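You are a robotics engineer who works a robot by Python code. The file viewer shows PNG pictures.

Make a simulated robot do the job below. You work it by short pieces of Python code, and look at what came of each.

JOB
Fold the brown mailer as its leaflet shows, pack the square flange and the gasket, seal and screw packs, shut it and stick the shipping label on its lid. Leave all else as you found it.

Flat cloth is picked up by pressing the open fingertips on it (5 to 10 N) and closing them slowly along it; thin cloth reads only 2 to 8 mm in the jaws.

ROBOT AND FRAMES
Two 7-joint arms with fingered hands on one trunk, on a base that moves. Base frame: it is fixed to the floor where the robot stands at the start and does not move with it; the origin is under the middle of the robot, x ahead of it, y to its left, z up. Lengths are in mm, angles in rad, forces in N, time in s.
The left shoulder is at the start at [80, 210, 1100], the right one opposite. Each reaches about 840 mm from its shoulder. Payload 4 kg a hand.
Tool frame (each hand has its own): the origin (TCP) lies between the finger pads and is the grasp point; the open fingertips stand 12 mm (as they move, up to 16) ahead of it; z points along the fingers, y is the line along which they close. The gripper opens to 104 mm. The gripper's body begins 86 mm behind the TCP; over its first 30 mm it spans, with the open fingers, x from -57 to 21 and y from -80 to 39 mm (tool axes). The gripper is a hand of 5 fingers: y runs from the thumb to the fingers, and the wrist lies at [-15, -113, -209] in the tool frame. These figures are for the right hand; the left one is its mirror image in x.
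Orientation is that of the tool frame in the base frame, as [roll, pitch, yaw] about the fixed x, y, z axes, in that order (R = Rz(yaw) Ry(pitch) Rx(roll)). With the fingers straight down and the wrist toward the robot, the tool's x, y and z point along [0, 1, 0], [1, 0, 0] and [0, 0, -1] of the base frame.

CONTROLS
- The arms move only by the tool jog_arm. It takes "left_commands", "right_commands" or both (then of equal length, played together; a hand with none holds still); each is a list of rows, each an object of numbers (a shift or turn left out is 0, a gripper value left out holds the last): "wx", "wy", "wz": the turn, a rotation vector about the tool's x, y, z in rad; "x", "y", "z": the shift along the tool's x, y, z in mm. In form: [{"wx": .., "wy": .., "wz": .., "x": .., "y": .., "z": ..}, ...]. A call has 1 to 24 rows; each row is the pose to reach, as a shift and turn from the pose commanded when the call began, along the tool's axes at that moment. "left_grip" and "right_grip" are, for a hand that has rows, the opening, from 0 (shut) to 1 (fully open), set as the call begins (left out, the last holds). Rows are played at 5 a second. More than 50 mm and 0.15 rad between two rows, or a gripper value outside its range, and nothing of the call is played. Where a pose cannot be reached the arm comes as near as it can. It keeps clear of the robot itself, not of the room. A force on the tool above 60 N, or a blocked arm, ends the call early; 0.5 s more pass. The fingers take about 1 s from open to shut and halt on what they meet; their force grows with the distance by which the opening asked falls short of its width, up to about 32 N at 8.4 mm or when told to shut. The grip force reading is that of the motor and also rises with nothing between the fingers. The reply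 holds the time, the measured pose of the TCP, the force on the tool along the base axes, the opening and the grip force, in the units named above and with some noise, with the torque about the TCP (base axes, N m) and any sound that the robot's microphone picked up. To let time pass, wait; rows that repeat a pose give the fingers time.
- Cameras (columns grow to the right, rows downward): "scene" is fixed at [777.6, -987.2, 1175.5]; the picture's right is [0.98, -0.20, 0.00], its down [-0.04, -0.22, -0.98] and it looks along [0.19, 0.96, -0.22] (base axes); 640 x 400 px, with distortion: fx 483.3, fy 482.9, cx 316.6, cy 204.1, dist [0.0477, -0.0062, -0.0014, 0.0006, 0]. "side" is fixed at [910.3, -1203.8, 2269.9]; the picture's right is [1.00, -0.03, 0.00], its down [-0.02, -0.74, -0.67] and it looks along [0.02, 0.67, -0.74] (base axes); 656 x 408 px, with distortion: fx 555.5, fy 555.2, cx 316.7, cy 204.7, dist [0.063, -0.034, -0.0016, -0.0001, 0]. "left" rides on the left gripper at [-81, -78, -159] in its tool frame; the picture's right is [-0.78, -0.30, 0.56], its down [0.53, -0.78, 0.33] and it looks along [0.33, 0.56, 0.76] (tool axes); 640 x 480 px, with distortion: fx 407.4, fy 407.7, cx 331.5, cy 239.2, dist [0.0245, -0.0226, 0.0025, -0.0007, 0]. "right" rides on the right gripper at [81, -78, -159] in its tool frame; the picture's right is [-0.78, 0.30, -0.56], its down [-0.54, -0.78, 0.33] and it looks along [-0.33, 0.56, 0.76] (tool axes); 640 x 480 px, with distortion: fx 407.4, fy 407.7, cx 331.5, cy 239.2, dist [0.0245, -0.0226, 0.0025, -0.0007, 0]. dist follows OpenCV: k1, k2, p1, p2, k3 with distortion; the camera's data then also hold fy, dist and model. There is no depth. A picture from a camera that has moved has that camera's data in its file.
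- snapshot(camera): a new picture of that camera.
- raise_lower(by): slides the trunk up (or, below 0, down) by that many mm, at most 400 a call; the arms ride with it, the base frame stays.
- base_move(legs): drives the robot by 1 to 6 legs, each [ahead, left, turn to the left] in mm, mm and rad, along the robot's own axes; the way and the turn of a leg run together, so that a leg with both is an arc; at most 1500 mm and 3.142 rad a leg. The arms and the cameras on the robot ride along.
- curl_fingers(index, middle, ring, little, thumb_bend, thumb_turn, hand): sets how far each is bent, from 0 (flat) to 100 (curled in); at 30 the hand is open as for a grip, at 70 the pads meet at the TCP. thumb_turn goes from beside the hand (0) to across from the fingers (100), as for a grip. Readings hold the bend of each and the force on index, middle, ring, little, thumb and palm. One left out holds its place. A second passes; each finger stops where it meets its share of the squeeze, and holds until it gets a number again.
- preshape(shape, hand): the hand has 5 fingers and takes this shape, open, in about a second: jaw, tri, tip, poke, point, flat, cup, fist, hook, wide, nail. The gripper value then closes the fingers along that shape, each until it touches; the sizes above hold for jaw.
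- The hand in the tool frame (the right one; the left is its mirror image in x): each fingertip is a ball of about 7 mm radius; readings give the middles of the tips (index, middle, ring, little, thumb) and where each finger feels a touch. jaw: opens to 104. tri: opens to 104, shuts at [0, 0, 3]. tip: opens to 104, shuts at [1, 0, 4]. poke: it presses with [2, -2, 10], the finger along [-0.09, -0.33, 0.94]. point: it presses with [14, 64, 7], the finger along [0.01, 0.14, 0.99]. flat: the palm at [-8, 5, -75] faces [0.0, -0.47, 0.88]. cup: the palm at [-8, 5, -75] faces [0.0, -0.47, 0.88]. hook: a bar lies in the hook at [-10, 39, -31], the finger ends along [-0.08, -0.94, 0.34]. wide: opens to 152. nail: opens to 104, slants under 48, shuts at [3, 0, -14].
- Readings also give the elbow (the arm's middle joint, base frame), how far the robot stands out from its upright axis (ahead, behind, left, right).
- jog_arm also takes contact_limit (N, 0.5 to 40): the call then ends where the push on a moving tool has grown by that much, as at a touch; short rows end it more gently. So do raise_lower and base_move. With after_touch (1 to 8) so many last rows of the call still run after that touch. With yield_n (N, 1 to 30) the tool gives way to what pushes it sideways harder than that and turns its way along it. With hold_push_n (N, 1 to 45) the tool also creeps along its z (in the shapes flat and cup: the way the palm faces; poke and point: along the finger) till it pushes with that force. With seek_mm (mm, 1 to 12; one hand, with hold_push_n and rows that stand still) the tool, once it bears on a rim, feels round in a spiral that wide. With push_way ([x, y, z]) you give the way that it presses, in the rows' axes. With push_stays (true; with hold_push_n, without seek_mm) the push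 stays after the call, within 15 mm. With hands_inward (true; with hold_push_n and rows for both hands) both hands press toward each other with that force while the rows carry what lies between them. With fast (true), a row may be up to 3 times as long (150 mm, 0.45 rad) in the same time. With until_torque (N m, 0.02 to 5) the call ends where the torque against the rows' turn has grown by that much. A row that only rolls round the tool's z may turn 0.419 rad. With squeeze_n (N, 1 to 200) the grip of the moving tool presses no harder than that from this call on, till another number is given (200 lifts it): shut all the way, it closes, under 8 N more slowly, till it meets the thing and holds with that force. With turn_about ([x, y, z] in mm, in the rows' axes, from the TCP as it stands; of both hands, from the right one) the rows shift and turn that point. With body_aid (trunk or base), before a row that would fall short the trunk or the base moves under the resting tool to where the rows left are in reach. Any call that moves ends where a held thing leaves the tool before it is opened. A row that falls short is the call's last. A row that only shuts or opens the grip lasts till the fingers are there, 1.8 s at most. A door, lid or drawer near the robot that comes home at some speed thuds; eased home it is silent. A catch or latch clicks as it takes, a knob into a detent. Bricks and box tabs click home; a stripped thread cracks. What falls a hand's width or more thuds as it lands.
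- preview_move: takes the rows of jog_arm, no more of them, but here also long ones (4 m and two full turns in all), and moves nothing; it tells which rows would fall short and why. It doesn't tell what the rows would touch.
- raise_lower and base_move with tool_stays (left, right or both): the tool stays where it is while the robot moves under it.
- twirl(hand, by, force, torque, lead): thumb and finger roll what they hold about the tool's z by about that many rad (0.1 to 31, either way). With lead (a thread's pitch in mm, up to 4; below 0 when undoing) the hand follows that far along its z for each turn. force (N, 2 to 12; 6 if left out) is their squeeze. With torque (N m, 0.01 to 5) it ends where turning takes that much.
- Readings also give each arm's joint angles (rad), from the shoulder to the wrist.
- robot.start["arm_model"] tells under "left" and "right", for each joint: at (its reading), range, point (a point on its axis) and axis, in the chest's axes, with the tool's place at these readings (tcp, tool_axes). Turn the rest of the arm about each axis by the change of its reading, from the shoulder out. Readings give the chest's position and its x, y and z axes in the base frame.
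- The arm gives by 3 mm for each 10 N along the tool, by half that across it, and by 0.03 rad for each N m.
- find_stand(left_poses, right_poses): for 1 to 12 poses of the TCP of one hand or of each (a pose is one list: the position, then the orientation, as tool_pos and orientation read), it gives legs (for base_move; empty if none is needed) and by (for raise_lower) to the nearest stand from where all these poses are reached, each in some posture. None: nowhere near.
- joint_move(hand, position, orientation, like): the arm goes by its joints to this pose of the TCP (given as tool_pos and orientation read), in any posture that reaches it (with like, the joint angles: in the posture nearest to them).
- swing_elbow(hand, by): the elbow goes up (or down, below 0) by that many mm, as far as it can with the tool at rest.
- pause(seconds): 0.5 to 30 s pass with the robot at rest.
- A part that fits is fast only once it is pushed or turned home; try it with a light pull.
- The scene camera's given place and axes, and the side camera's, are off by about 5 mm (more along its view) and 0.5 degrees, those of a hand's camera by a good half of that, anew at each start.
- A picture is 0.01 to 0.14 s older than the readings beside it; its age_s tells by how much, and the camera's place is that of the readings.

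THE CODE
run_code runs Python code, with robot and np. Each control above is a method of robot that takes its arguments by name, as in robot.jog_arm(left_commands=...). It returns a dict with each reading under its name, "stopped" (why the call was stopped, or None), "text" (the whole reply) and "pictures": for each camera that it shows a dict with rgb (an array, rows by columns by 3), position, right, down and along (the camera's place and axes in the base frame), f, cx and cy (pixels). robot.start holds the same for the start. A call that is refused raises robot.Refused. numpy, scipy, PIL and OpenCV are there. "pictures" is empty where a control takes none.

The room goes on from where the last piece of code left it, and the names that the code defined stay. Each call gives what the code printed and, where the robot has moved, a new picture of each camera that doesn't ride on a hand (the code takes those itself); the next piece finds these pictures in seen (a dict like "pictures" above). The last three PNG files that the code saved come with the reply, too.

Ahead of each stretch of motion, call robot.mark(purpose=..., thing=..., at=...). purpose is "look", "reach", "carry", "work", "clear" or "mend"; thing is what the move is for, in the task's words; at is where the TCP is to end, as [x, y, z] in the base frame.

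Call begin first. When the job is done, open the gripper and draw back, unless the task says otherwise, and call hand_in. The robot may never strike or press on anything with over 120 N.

Request:
begin()

```text
The code runs in /workdir/runs/start0.
time_s: 0.0
left_tool_pos: [489.0, 315.1, 1050.4]
left_orientation: [-3.139, -0.001, 1.572]
left_force: [0.3, -0.1, -0.2]
left_torque: [-0.02, 0.01, -0.01]
left_grip_width: 103.8
left_grip_force: 0.0
left_shape: jaw
left_bend: [30.0, 30.0, 30.0, 30.0, 30.0, 97.0]
left_finger forces: [0.1, 0.1, 0.0, 0.0, 0.1, 0.0]
left_fingertips: [[-5.5, 58.1, 2.7], [10.9, 58.5, 5.0], [27.1, 59.5, 0.0], [43.4, 56.7, -18.9], [-0.4, -59.2, 1.7]]
left_joint angles: [0.85, 1.292, -0.539, 1.745, 0.935, -2.014, 0.319]
left_elbow: [257.2, 430.4, 1000.5]
right_tool_pos: [550.5, -164.0, 1027.9]
right_orientation: [-3.14, 0.0, 1.571]
right_force: [0.0, 1.2, -0.5]
right_torque: [-0.01, 0.01, -0.04]
right_grip_width: 103.4
right_grip_force: 0.0
right_shape: jaw
right_bend: [30.0, 30.0, 30.0, 30.0, 30.0, 97.0]
right_finger forces: [0.0, 0.0, 0.0, 0.0, 0.0, 0.0]
right_fingertips: [[6.3, 58.5, 3.1], [-10.8, 59.0, 3.5], [-28.3, 58.9, 1.1], [-43.2, 57.3, -19.5], [0.0, -58.8, 2.1]]
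right_joint angles: [0.33, 1.234, -0.545, 1.632, 0.534, -2.016, 0.48]
right_elbow: [340.4, -306.9, 987.9]
trunk travel left (down, up): [-475.0, 365.0]
robot x, y, heading: [-1.4, 1.7, -0.001]
stands out: [627.0, 270.0, 503.0, 378.0]
chest position: [3.4, -0.5, 1100.1]
chest axes: [[1.0, 0.0, -0.0029], [0.0, 1.0, -0.0006], [0.0029, 0.0006, 1.0]]
at 0 s; pictures: scene, side
```

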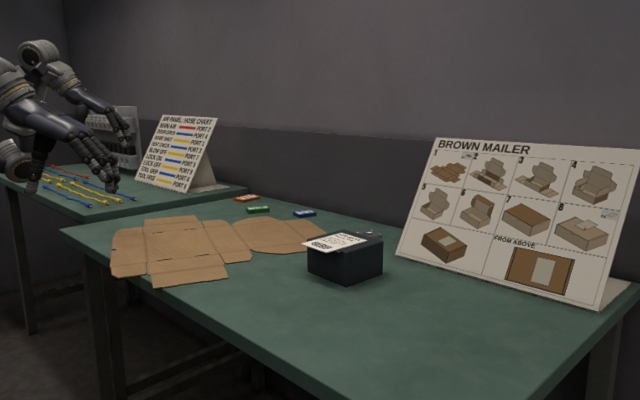

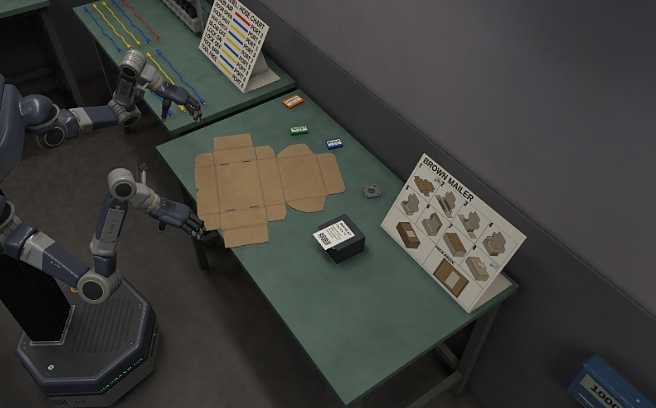

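```python
import numpy as np, cv2
from PIL import Image
print(robot.start.keys())
print(robot.start["arm_model"])
print([m for m in dir(robot) if not m.startswith('_')])
P={}
for c in ['scene','side','left','right']:
    r=robot.snapshot(camera=c)
    p=r['pictures'][c]; P[c]=p
    print(c,{k:v for k,v in p.items() if k!='rgb'})
    Image.fromarray(p['rgb']).save(f'{c}0.png')
im=Image.fromarray(P['scene']['rgb']).crop((390,130,640,320)).resize((1500,1140),Image.LANCZOS); im.save('leaf.png')
Image.fromarray(P['left']['rgb']).resize((1280,960),Image.LANCZOS).save('l.png')
Image.fromarray(P['right']['rgb']).resize((1280,960),Image.LANCZOS).save('r.png')
```

```text
dict_keys(['stopped', 'text', 'time_s', 'left_tool_pos', 'left_orientation', 'left_force', 'left_torque', 'left_grip_width', 'left_grip_force', 'left_shape', 'left_bend', 'left_finger forces', 'left_fingertips', 'left_joint angles', 'left_elbow', 'right_tool_pos', 'right_orientation', 'right_force', 'right_torque', 'right_grip_width', 'right_grip_force', 'right_shape', 'right_bend', 'right_finger forces', 'right_fingertips', 'right_joint angles', 'right_elbow', 'trunk travel left (down, up)', 'robot x, y, heading', 'stands out', 'chest position', 'chest axes', 'pictures', 'arm_model'])
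{'left': {'at': [0.85067, 1.29102, -0.54, 1.74446, 0.9348, -2.01446, 0.31922], 'range': [[-1.8675, 1.8675], [-1.15192, 2.16421], [-2.56563, 2.56563], [0.03491, 2.56563], [-2.86234, 2.86234], [-2.00713, 2.00713], [-3.00197, 3.00197]], 'point': [[76.6, 209.3, 70.4], [76.8, 209.4, 0.4], [133.9, 274.4, -24.2], [256.4, 429.4, -98.2], [282.6, 388.5, -13.1], [368.7, 330.6, 162.5], [411.1, 330.6, 106.8]], 'axis': [[-0.0029, -0.0006, 1.0], [0.7517, -0.6595, 0.0018], [-0.6346, -0.7227, 0.2739], [0.5526, -0.6721, -0.4929], [-0.4224, 0.284, -0.8608], [-0.2498, -0.9494, -0.1906], [-0.6056, -0.0005, 0.7958]], 'slides': [False, False, False, False, False, False, False], 'tcp': [483.2, 315.7, -46.2], 'tool_axes': [[-0.0001, 1.0, 0.0006], [1.0, 0.0001, 0.0047], [0.0047, 0.0006, -1.0]]}, 'right': {'at': [0.33022, 1.23447, -0.54489, 1.63276, 0.53459, -2.01568, 0.47997], 'range': [[-1.8675, 1.8675], [-1.15192, 2.16421], [-2.56563, 2.56563], [0.03491, 2.56563], [-2.86234, 2.86234], [-2.00713, 2.00713], [-3.00197, 3.00197]], 'point': [[76.6, -210.7, 70.2], [76.8, -210.6, 0.2], [157.3, -238.1, -29.3], [336.3, -310.3, -114.2], [354.1, -264.7, -29.3], [430.9, -179.8, 139.5], [473.3, -179.7, 83.8]], 'axis': [[0.0029, 0.0006, -1.0], [-0.3242, -0.946, -0.0015], [0.8939, -0.3059, -0.3276], [-0.1169, -0.8647, 0.4884], [0.3765, 0.4165, 0.8275], [0.3676, -0.8871, 0.2792], [0.6056, 0.0004, -0.7958]], 'slides': [False, False, False, False, False, False, False], 'tcp': [545.4, -164.7, -69.1], 'tool_axes': [[-0.0002, 1.0, 0.0004], [1.0, 0.0002, 0.0047], [0.0047, 0.0004, -1.0]]}}
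['Refused', 'start']
scene {'position': array([ 777.6, -987.2, 1175.5]), 'right': array([ 0.98  , -0.1991,  0.    ]), 'down': array([-0.0441, -0.217 , -0.9752]), 'along': array([ 0.1942,  0.9557, -0.2214]), 'f': 483.3, 'cx': 316.6, 'cy': 204.1, 'fy': 482.9, 'dist': array([ 0.0477, -0.0062, -0.0014,  0.0006,  0.    ]), 'model': 'radial', 'age_s': 0.06}
side {'position': array([  910.3, -1203.8,  2269.9]), 'right': array([ 0.9996, -0.028 ,  0.    ]), 'down': array([-0.0207, -0.7379, -0.6746]), 'along': array([ 0.0189,  0.6743, -0.7382]), 'f': 555.5, 'cx': 316.7, 'cy': 204.7, 'fy': 555.2, 'dist': array([ 0.063 , -0.034 , -0.0016, -0.0001,  0.    ]), 'model': 'radial', 'age_s': 0.056}
left {'position': array([ 412. ,  236.3, 1212.1]), 'right': array([-0.2968, -0.7764, -0.556 ]), 'down': array([-0.7769,  0.5349, -0.3322]), 'along': array([ 0.5553,  0.3333, -0.7619]), 'f': 407.4, 'cx': 331.5, 'cy': 239.2, 'fy': 407.7, 'dist': array([ 0.0245, -0.0226,  0.0025, -0.0007,  0.    ]), 'model': 'radial', 'age_s': 0.037}
right {'position': array([ 472.4,  -81.1, 1186.9]), 'right': array([ 0.2973, -0.7757,  0.5567]), 'down': array([-0.777 , -0.5355, -0.331 ]), 'along': array([ 0.5549, -0.3341, -0.7619]), 'f': 407.4, 'cx': 331.5, 'cy': 239.2, 'fy': 407.7, 'dist': array([ 0.0245, -0.0226,  0.0025, -0.0007,  0.    ]), 'model': 'radial', 'age_s': 0.017}
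at 0 s; pictures: leaf.png, l.png, r.png
```

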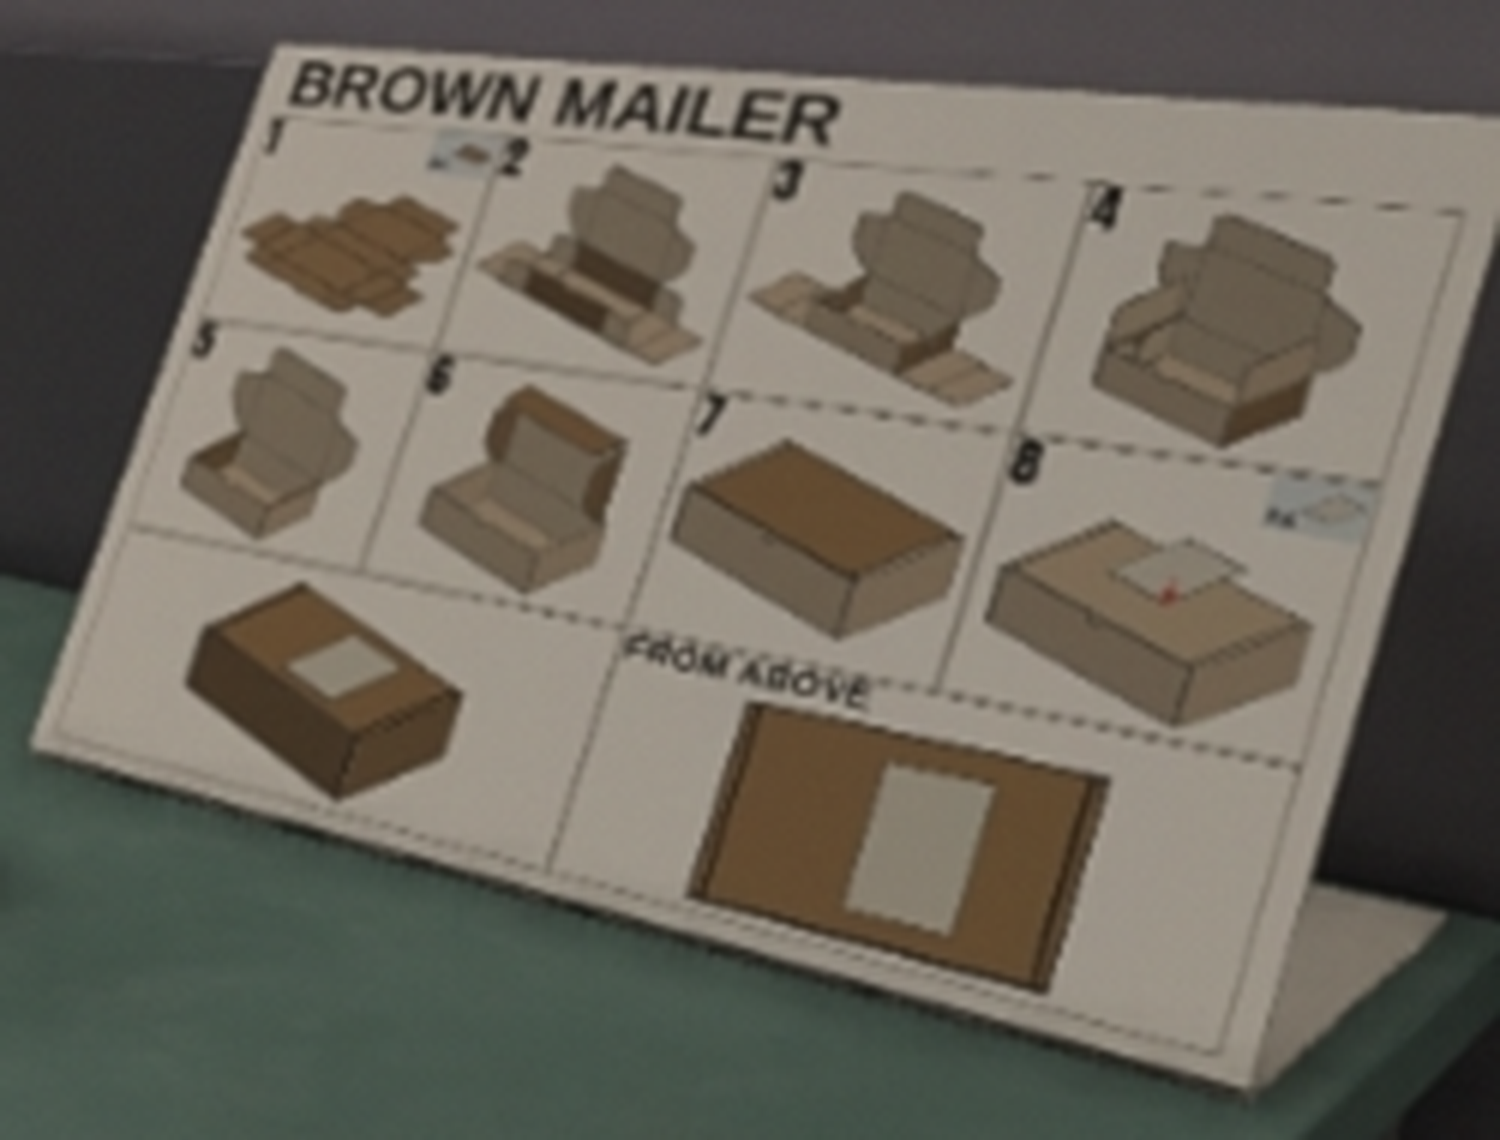

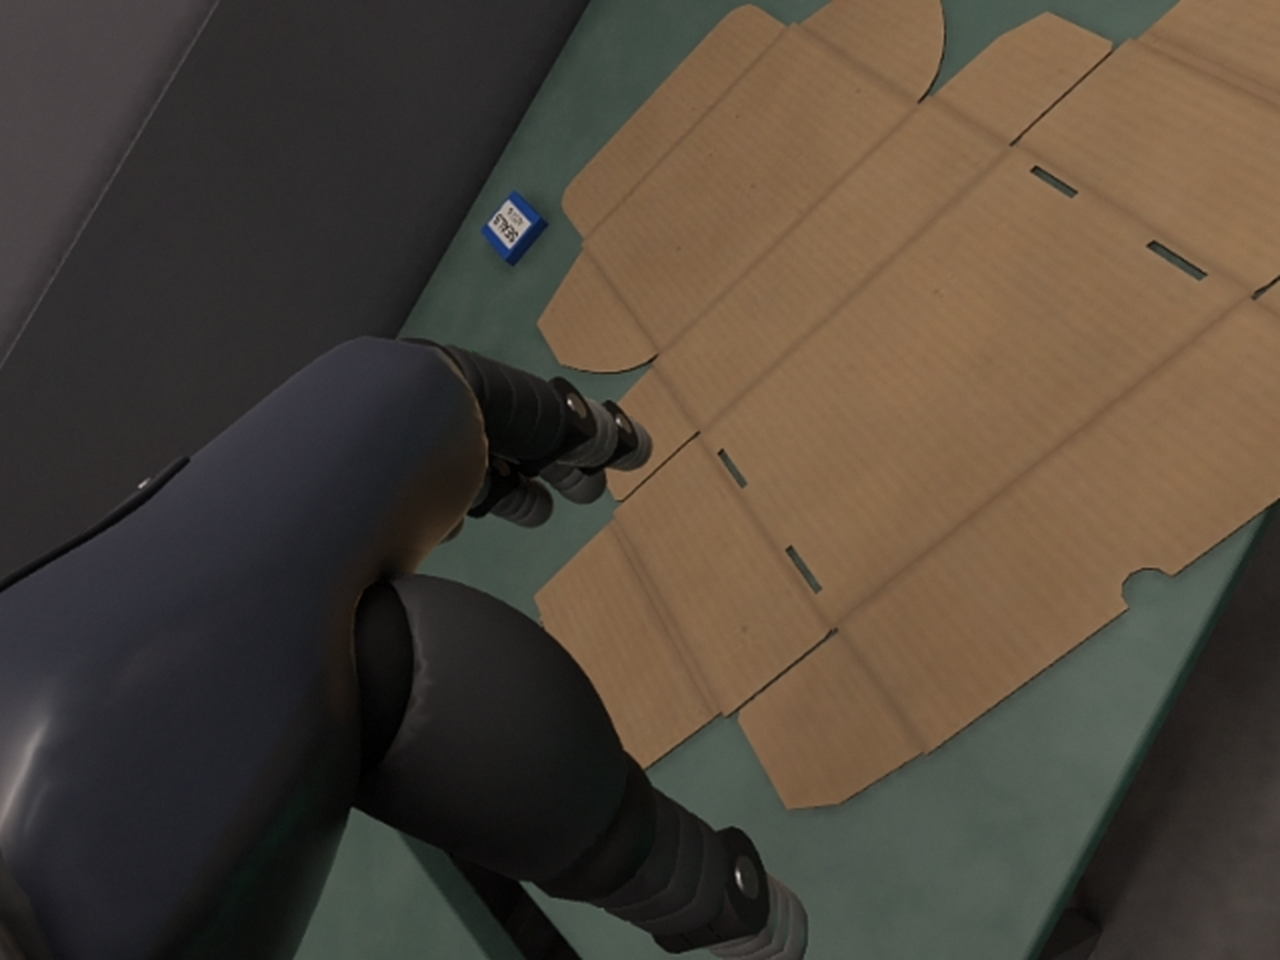

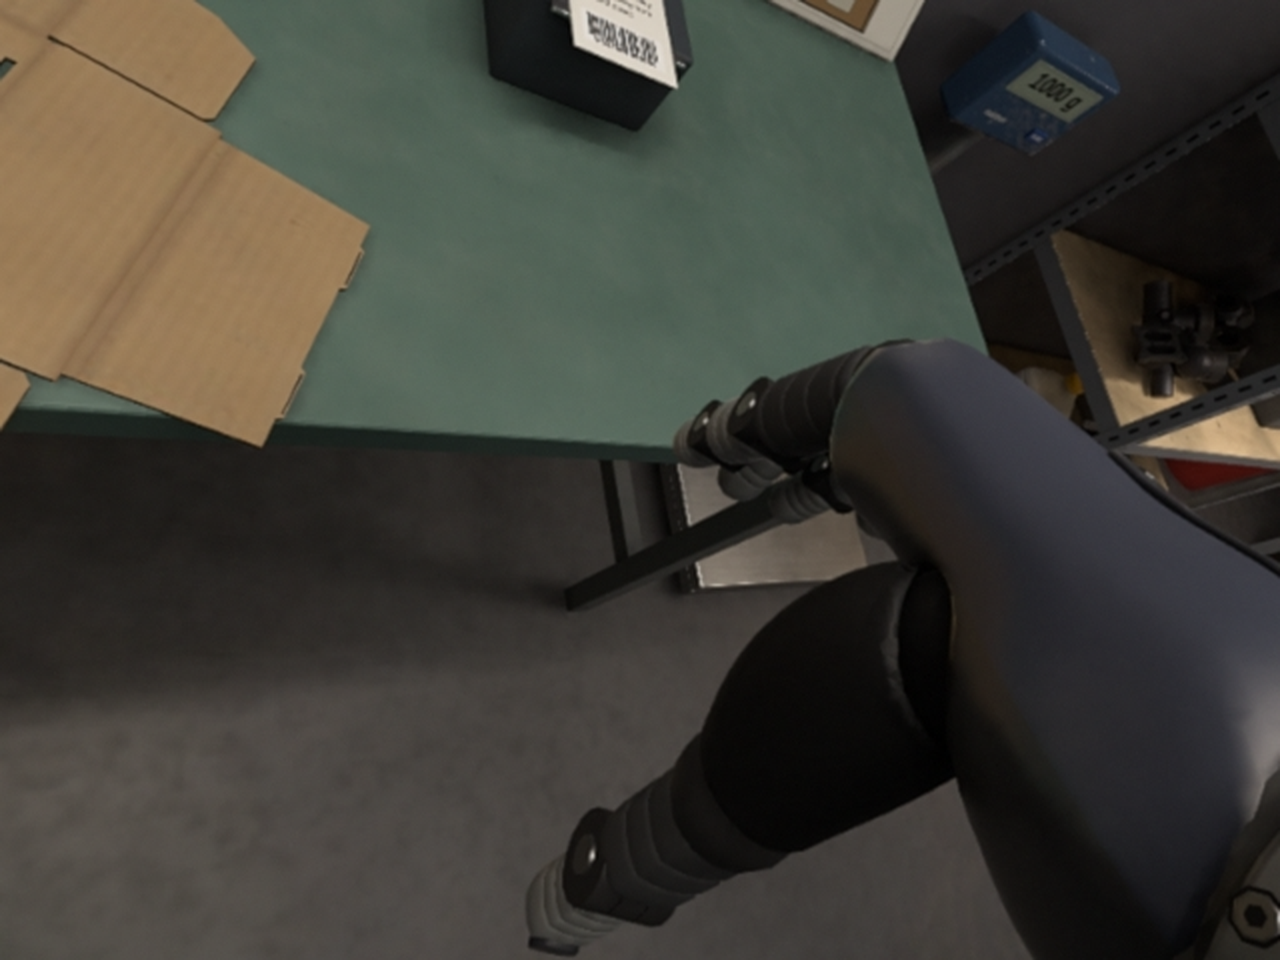

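```python
def snap(c,n=1):
    acc=None
    for i in range(n):
        p=robot.snapshot(camera=c)['pictures'][c]
        a=p['rgb'].astype(np.float32)
        acc=a if acc is None else acc+a
    p=dict(p); p['f32']=acc/n; p['rgb']=np.clip(acc/n+0.5,0,255).astype(np.uint8)
    return p
def Kof(p): return np.array([[p['f'],0,p['cx']],[0,p['fy'],p['cy']],[0,0,1.]])
def Rof(p): return np.array([p['right'],p['down'],p['along']])
def ray(p,uv):
    x=cv2.undistortPoints(np.array([[uv]],np.float64),Kof(p),np.array(p['dist']))[0,0]
    d=Rof(p).T@np.array([x[0],x[1],1.]); return np.array(p['position']),d/np.linalg.norm(d)
def onz(p,uv,z):
    o,d=ray(p,uv); return o+d*(z-o[2])/d[2]
def proj(p,X):
    X=np.atleast_2d(np.array(X,float)); Xc=(X-p['position'])@Rof(p).T
    uv,_=cv2.projectPoints(Xc,np.zeros(3),np.zeros(3),Kof(p),np.array(p['dist']))
    return uv[:,0]
def tri(obs):
    A=np.zeros((3,3));b=np.zeros(3);R=[]
    for p,uv in obs:
        o,d=ray(p,uv);M=np.eye(3)-np.outer(d,d);A+=M;b+=M@o;R.append((M,o))
    X=np.linalg.solve(A,b); return X,[round(float(np.linalg.norm(M@(X-o))),1) for M,o in R]
def crop(p,box,s,name,gain=1.0,grid=0):
    a=np.clip(p['rgb'].astype(np.float32)*gain,0,255).astype(np.uint8)
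    im=Image.fromarray(a).crop(box); im=im.resize((int(im.width*s),int(im.height*s)),Image.BICUBIC)
    if grid:
        a=np.array(im)
        for u in range((box[0]//grid+1)*grid,box[2],grid):
            x=int((u-box[0]+.5)*s); cv2.line(a,(x,0),(x,10),(255,255,0),1); cv2.putText(a,str(u),(x-12,24),0,0.4,(255,255,0),1)
        for v in range((box[1]//grid+1)*grid,box[3],grid):
            y=int((v-box[1]+.5)*s); cv2.line(a,(0,y),(10,y),(255,255,0),1); cv2.putText(a,str(v),(12,y+4),0,0.4,(255,255,0),1)
        im=Image.fromarray(a)
    im.save(name)
for c in ['scene','side','left','right']: P[c]=snap(c,12)
P0=dict(P)
crop(P['scene'],(415,135,640,260),7,'a.png',1.5)
crop(P['side'],(150,80,400,280),6,'b.png',1.5,20)
crop(P['scene'],(90,180,400,300),5,'c.png',1.5,20)
```

```text
at 0 s; pictures: a.png, b.png, c.png
```

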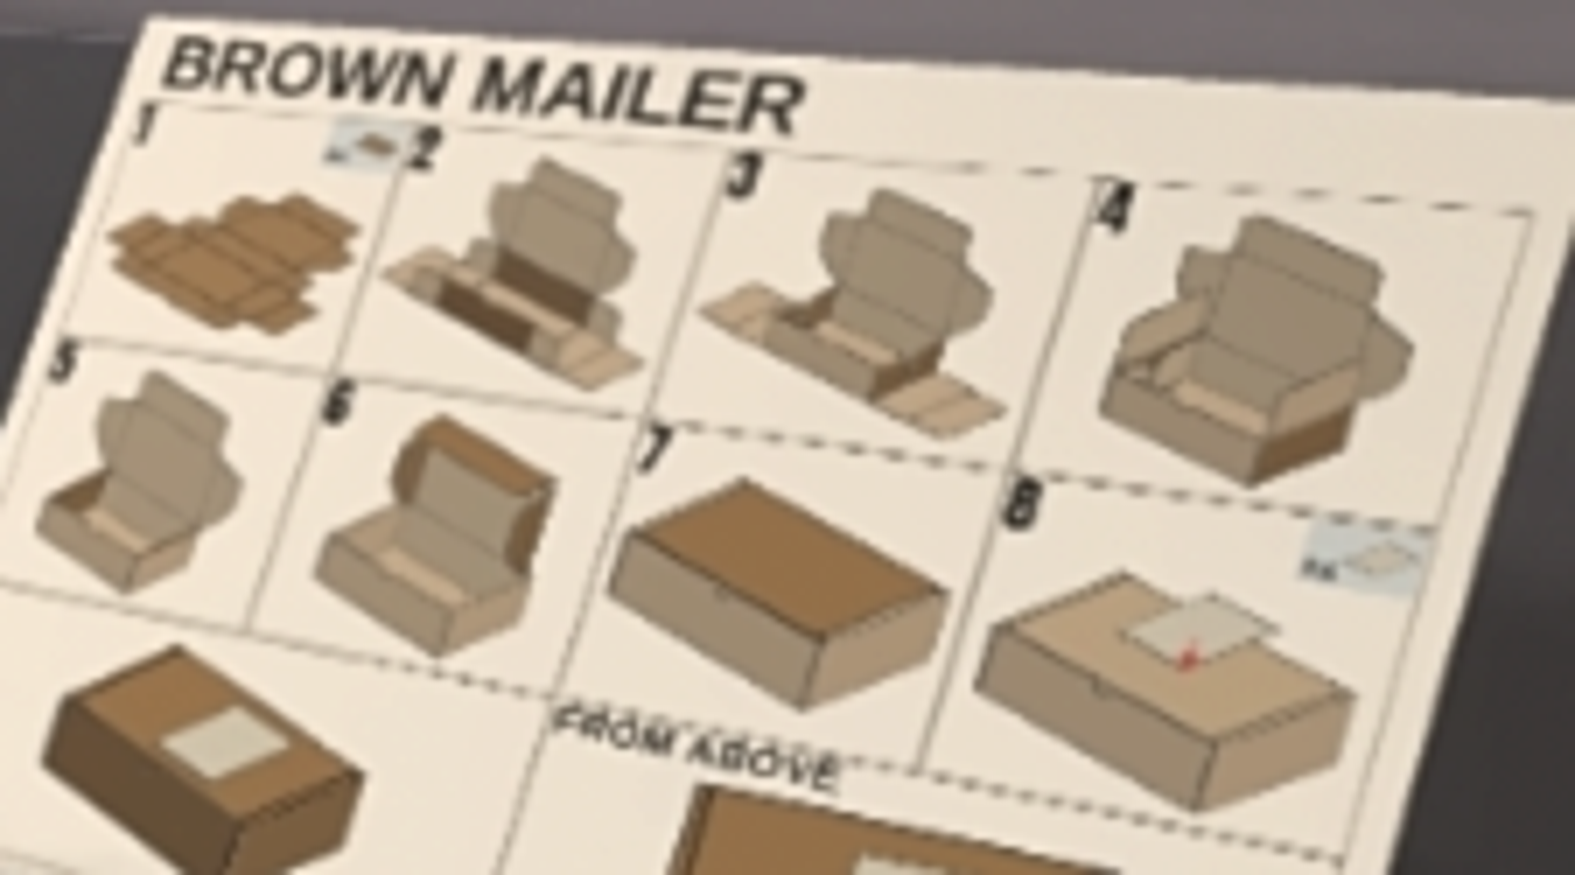

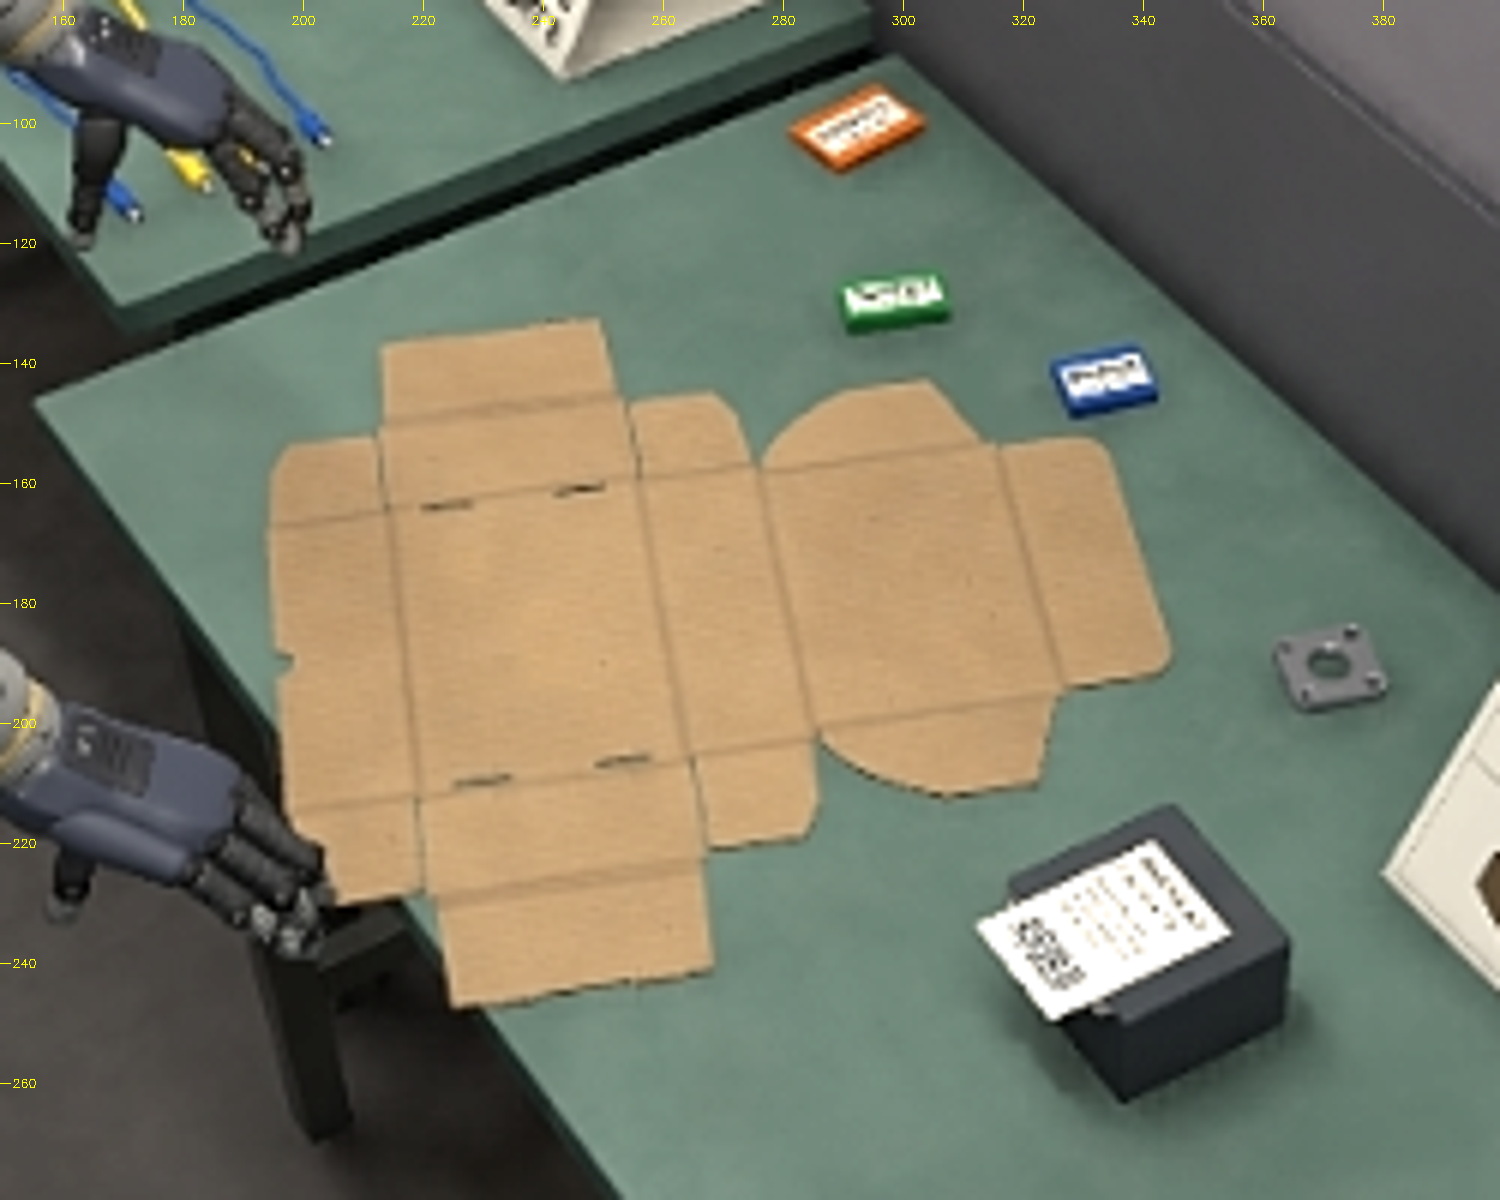

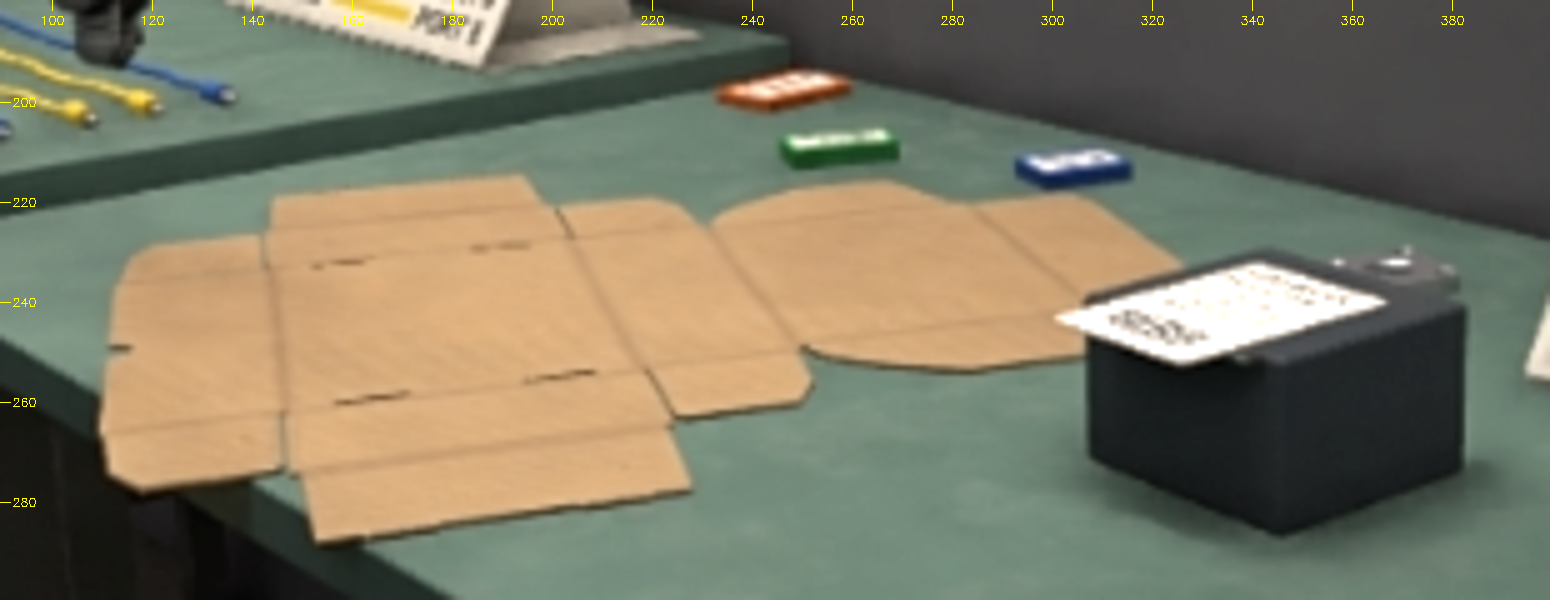

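```python
np.set_printoptions(precision=1,suppress=True,linewidth=150)
sb=lambda x,y:(150+x/6-.5,80+y/6-.5)
sc=lambda x,y:(90+x/5-.5,180+y/5-.5)
h2=lambda x,y:(x/2-.5,y/2-.5)
for n,a,b,c in [('FL',(447,506),(342,263),(803,568)),('BL',(580,489),(499,246),(732,467)),('FR',(482,780),(372,398),(1176,259)),('BR',(623,761),(560,376),(1053,181))]:
    print(n,tri([(P['side'],sb(*a)),(P['scene'],sc(*b)),(P['left'],h2(*c))]))
print(tri([(P['side'],sb(712,968)),(P['scene'],sc(692,489)),(P['right'],h2(369,228))]))
print(tri([(P['side'],sb(452,1006)),(P['scene'],sc(316,543)),(P['right'],h2(263,446))]))
print(tri([(P['side'],sb(693,757)),(P['scene'],sc(647,369)),(P['right'],h2(50,38)),(P['left'],h2(1012,144))]))
print(tri([(P['right'],h2(50,38)),(P['left'],h2(1012,144))]))
def ortho(p,z,x0,x1,y0,y1,s=2,gain=1.3,M=None,grid=50):
    # image: up = +x, left = +y
    xs=np.arange(x1,x0,-1/s); ys=np.arange(y1,y0,-1/s)
    X,Y=np.meshgrid(xs,ys,indexing='ij'); pts=np.stack([X,Y,np.full_like(X,z)],-1).reshape(-1,3)
    if M is not None: pts=pts@M[:3,:3].T+M[:3,3]
    Xc=(pts-p['position'])@Rof(p).T
    xn=Xc[:,0]/Xc[:,2]; yn=Xc[:,1]/Xc[:,2]; k1,k2,p1,p2,k3=p['dist']; r2=xn*xn+yn*yn
    f=1+k1*r2+k2*r2*r2; u=p['f']*(xn*f+2*p1*xn*yn+p2*(r2+2*xn*xn))+p['cx']; v=p['fy']*(yn*f+p1*(r2+2*yn*yn)+2*p2*xn*yn)+p['cy']
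    bad=(Xc[:,2]<=0)|(r2>1.5); u[bad]=-10
    a=cv2.remap(p['rgb'],u.reshape(X.shape).astype(np.float32),v.reshape(X.shape).astype(np.float32),cv2.INTER_CUBIC)
    a=np.clip(a*float(gain),0,255).astype(np.uint8)
    if grid:
        for x in range(int(np.ceil(x0/grid))*grid,int(x1),grid):
            r=int(round((x1-x)*s)); cv2.line(a,(0,r),(12,r),(255,255,0),1); cv2.putText(a,str(x),(14,r+4),0,0.4,(255,255,0),1)
            for y in range(int(np.ceil(y0/grid))*grid,int(y1),grid):
                c=int(round((y1-y)*s)); cv2.drawMarker(a,(c,r),(0,255,255),cv2.MARKER_CROSS,5,1)
        for y in range(int(np.ceil(y0/grid))*grid,int(y1),grid):
            c=int(round((y1-y)*s)); cv2.line(a,(c,0),(c,12),(255,255,0),1); cv2.putText(a,str(y),(c-12,24),0,0.4,(255,255,0),1)
    return a
def save(a,n): Image.fromarray(a).save(n)
```

```text
FL (array([603.2, 354.1, 806.2]), [3.1, 3.1, 0.0])
BL (array([686. , 367.5, 807. ]), [2.4, 2.7, 0.4])
FR (array([642.6, 118.2, 806.4]), [2.4, 2.5, 0.2])
BR (array([725.2, 132. , 806.1]), [3.0, 3.0, 0.3])
(array([781.3, -29.8, 806. ]), [2.6, 4.4, 4.4])
(array([638.5, -53.9, 806.9]), [3.0, 3.0, 2.5])
(array([765.2, 131.6, 804.6]), [3.1, 4.0, 6.5, 2.1])
(array([770.8, 131.2, 794.6]), [2.6, 2.6])
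at 0 s; pictures: none, as the robot has not moved
```

```python
save(ortho(P['left'],806,450,1150,-100,600,1.8),'a.png')
save(ortho(P['side'],806,400,1400,-500,800,1.1),'b.png')
save(ortho(P['right'],806,500,1100,-400,300,1.6),'c.png')
```

```text
at 0 s; pictures: a.png, b.png, c.png
```

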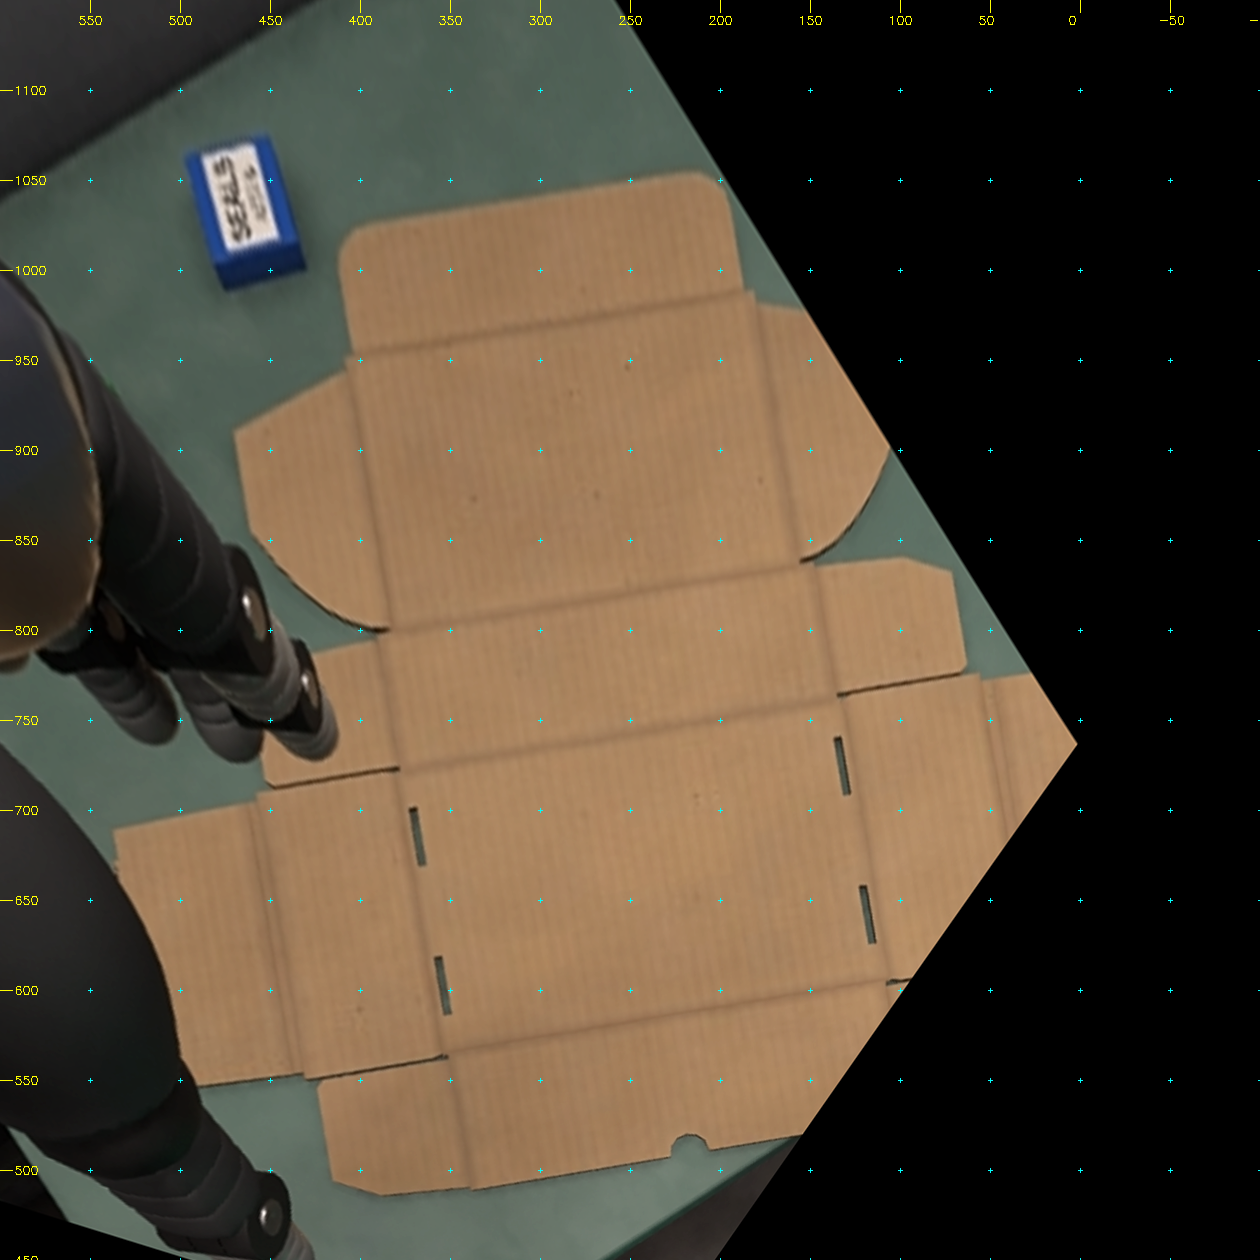

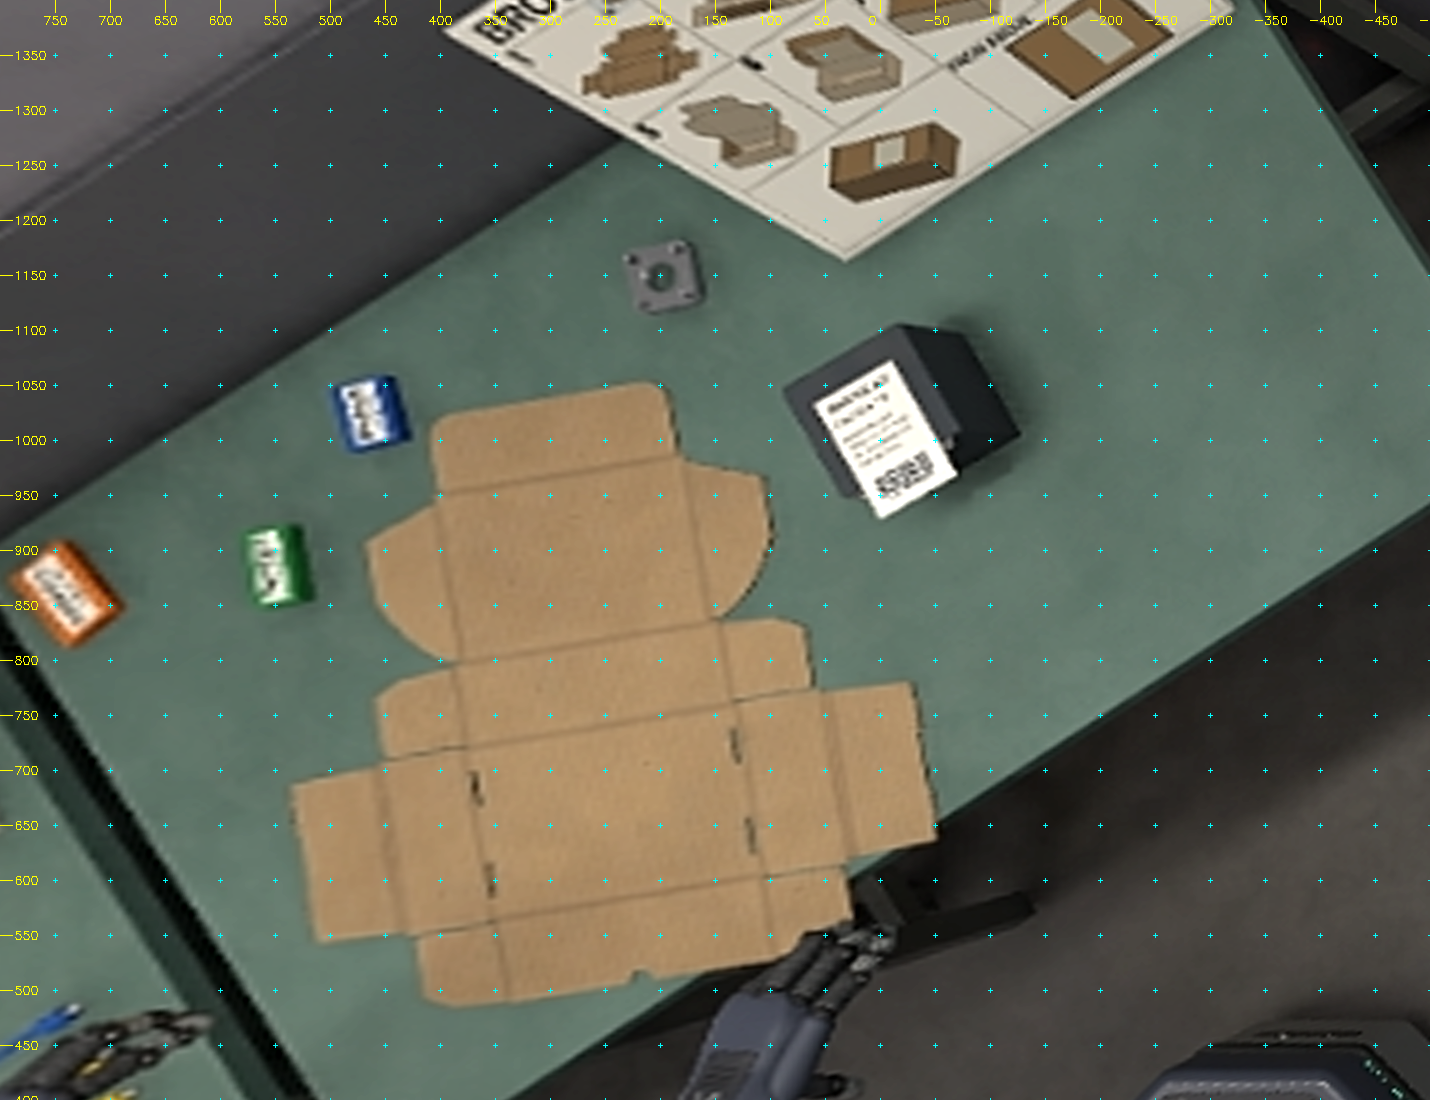

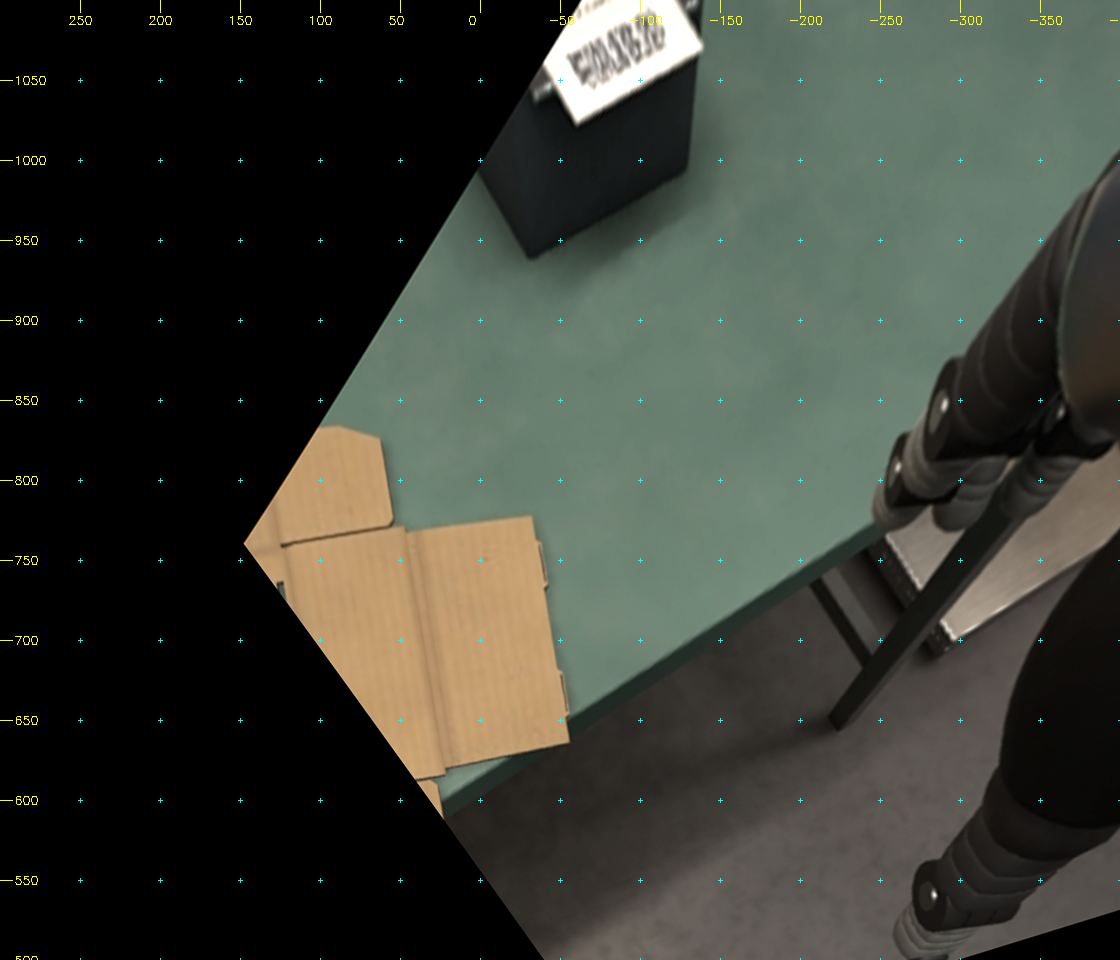

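```python
from scipy.spatial.transform import Rotation as Rot
def frame(x,y,z,deg):
    M=np.eye(4); M[:3,:3]=Rot.from_euler('z',deg,degrees=True).as_matrix(); M[:3,3]=[x,y,z]; return M
B=frame(664.2,243,806,9.45)
save(ortho(P['left'],0,-180,420,-320,320,2.2,M=B,grid=20),'a.png')
save(ortho(P['right'],0,-180,180,-320,-100,4,M=B,grid=20),'b.png')
crop(P['right'],(100,90,220,240),8,'c.png',1.3)
```

```text
at 0 s; pictures: a.png, b.png, c.png
```

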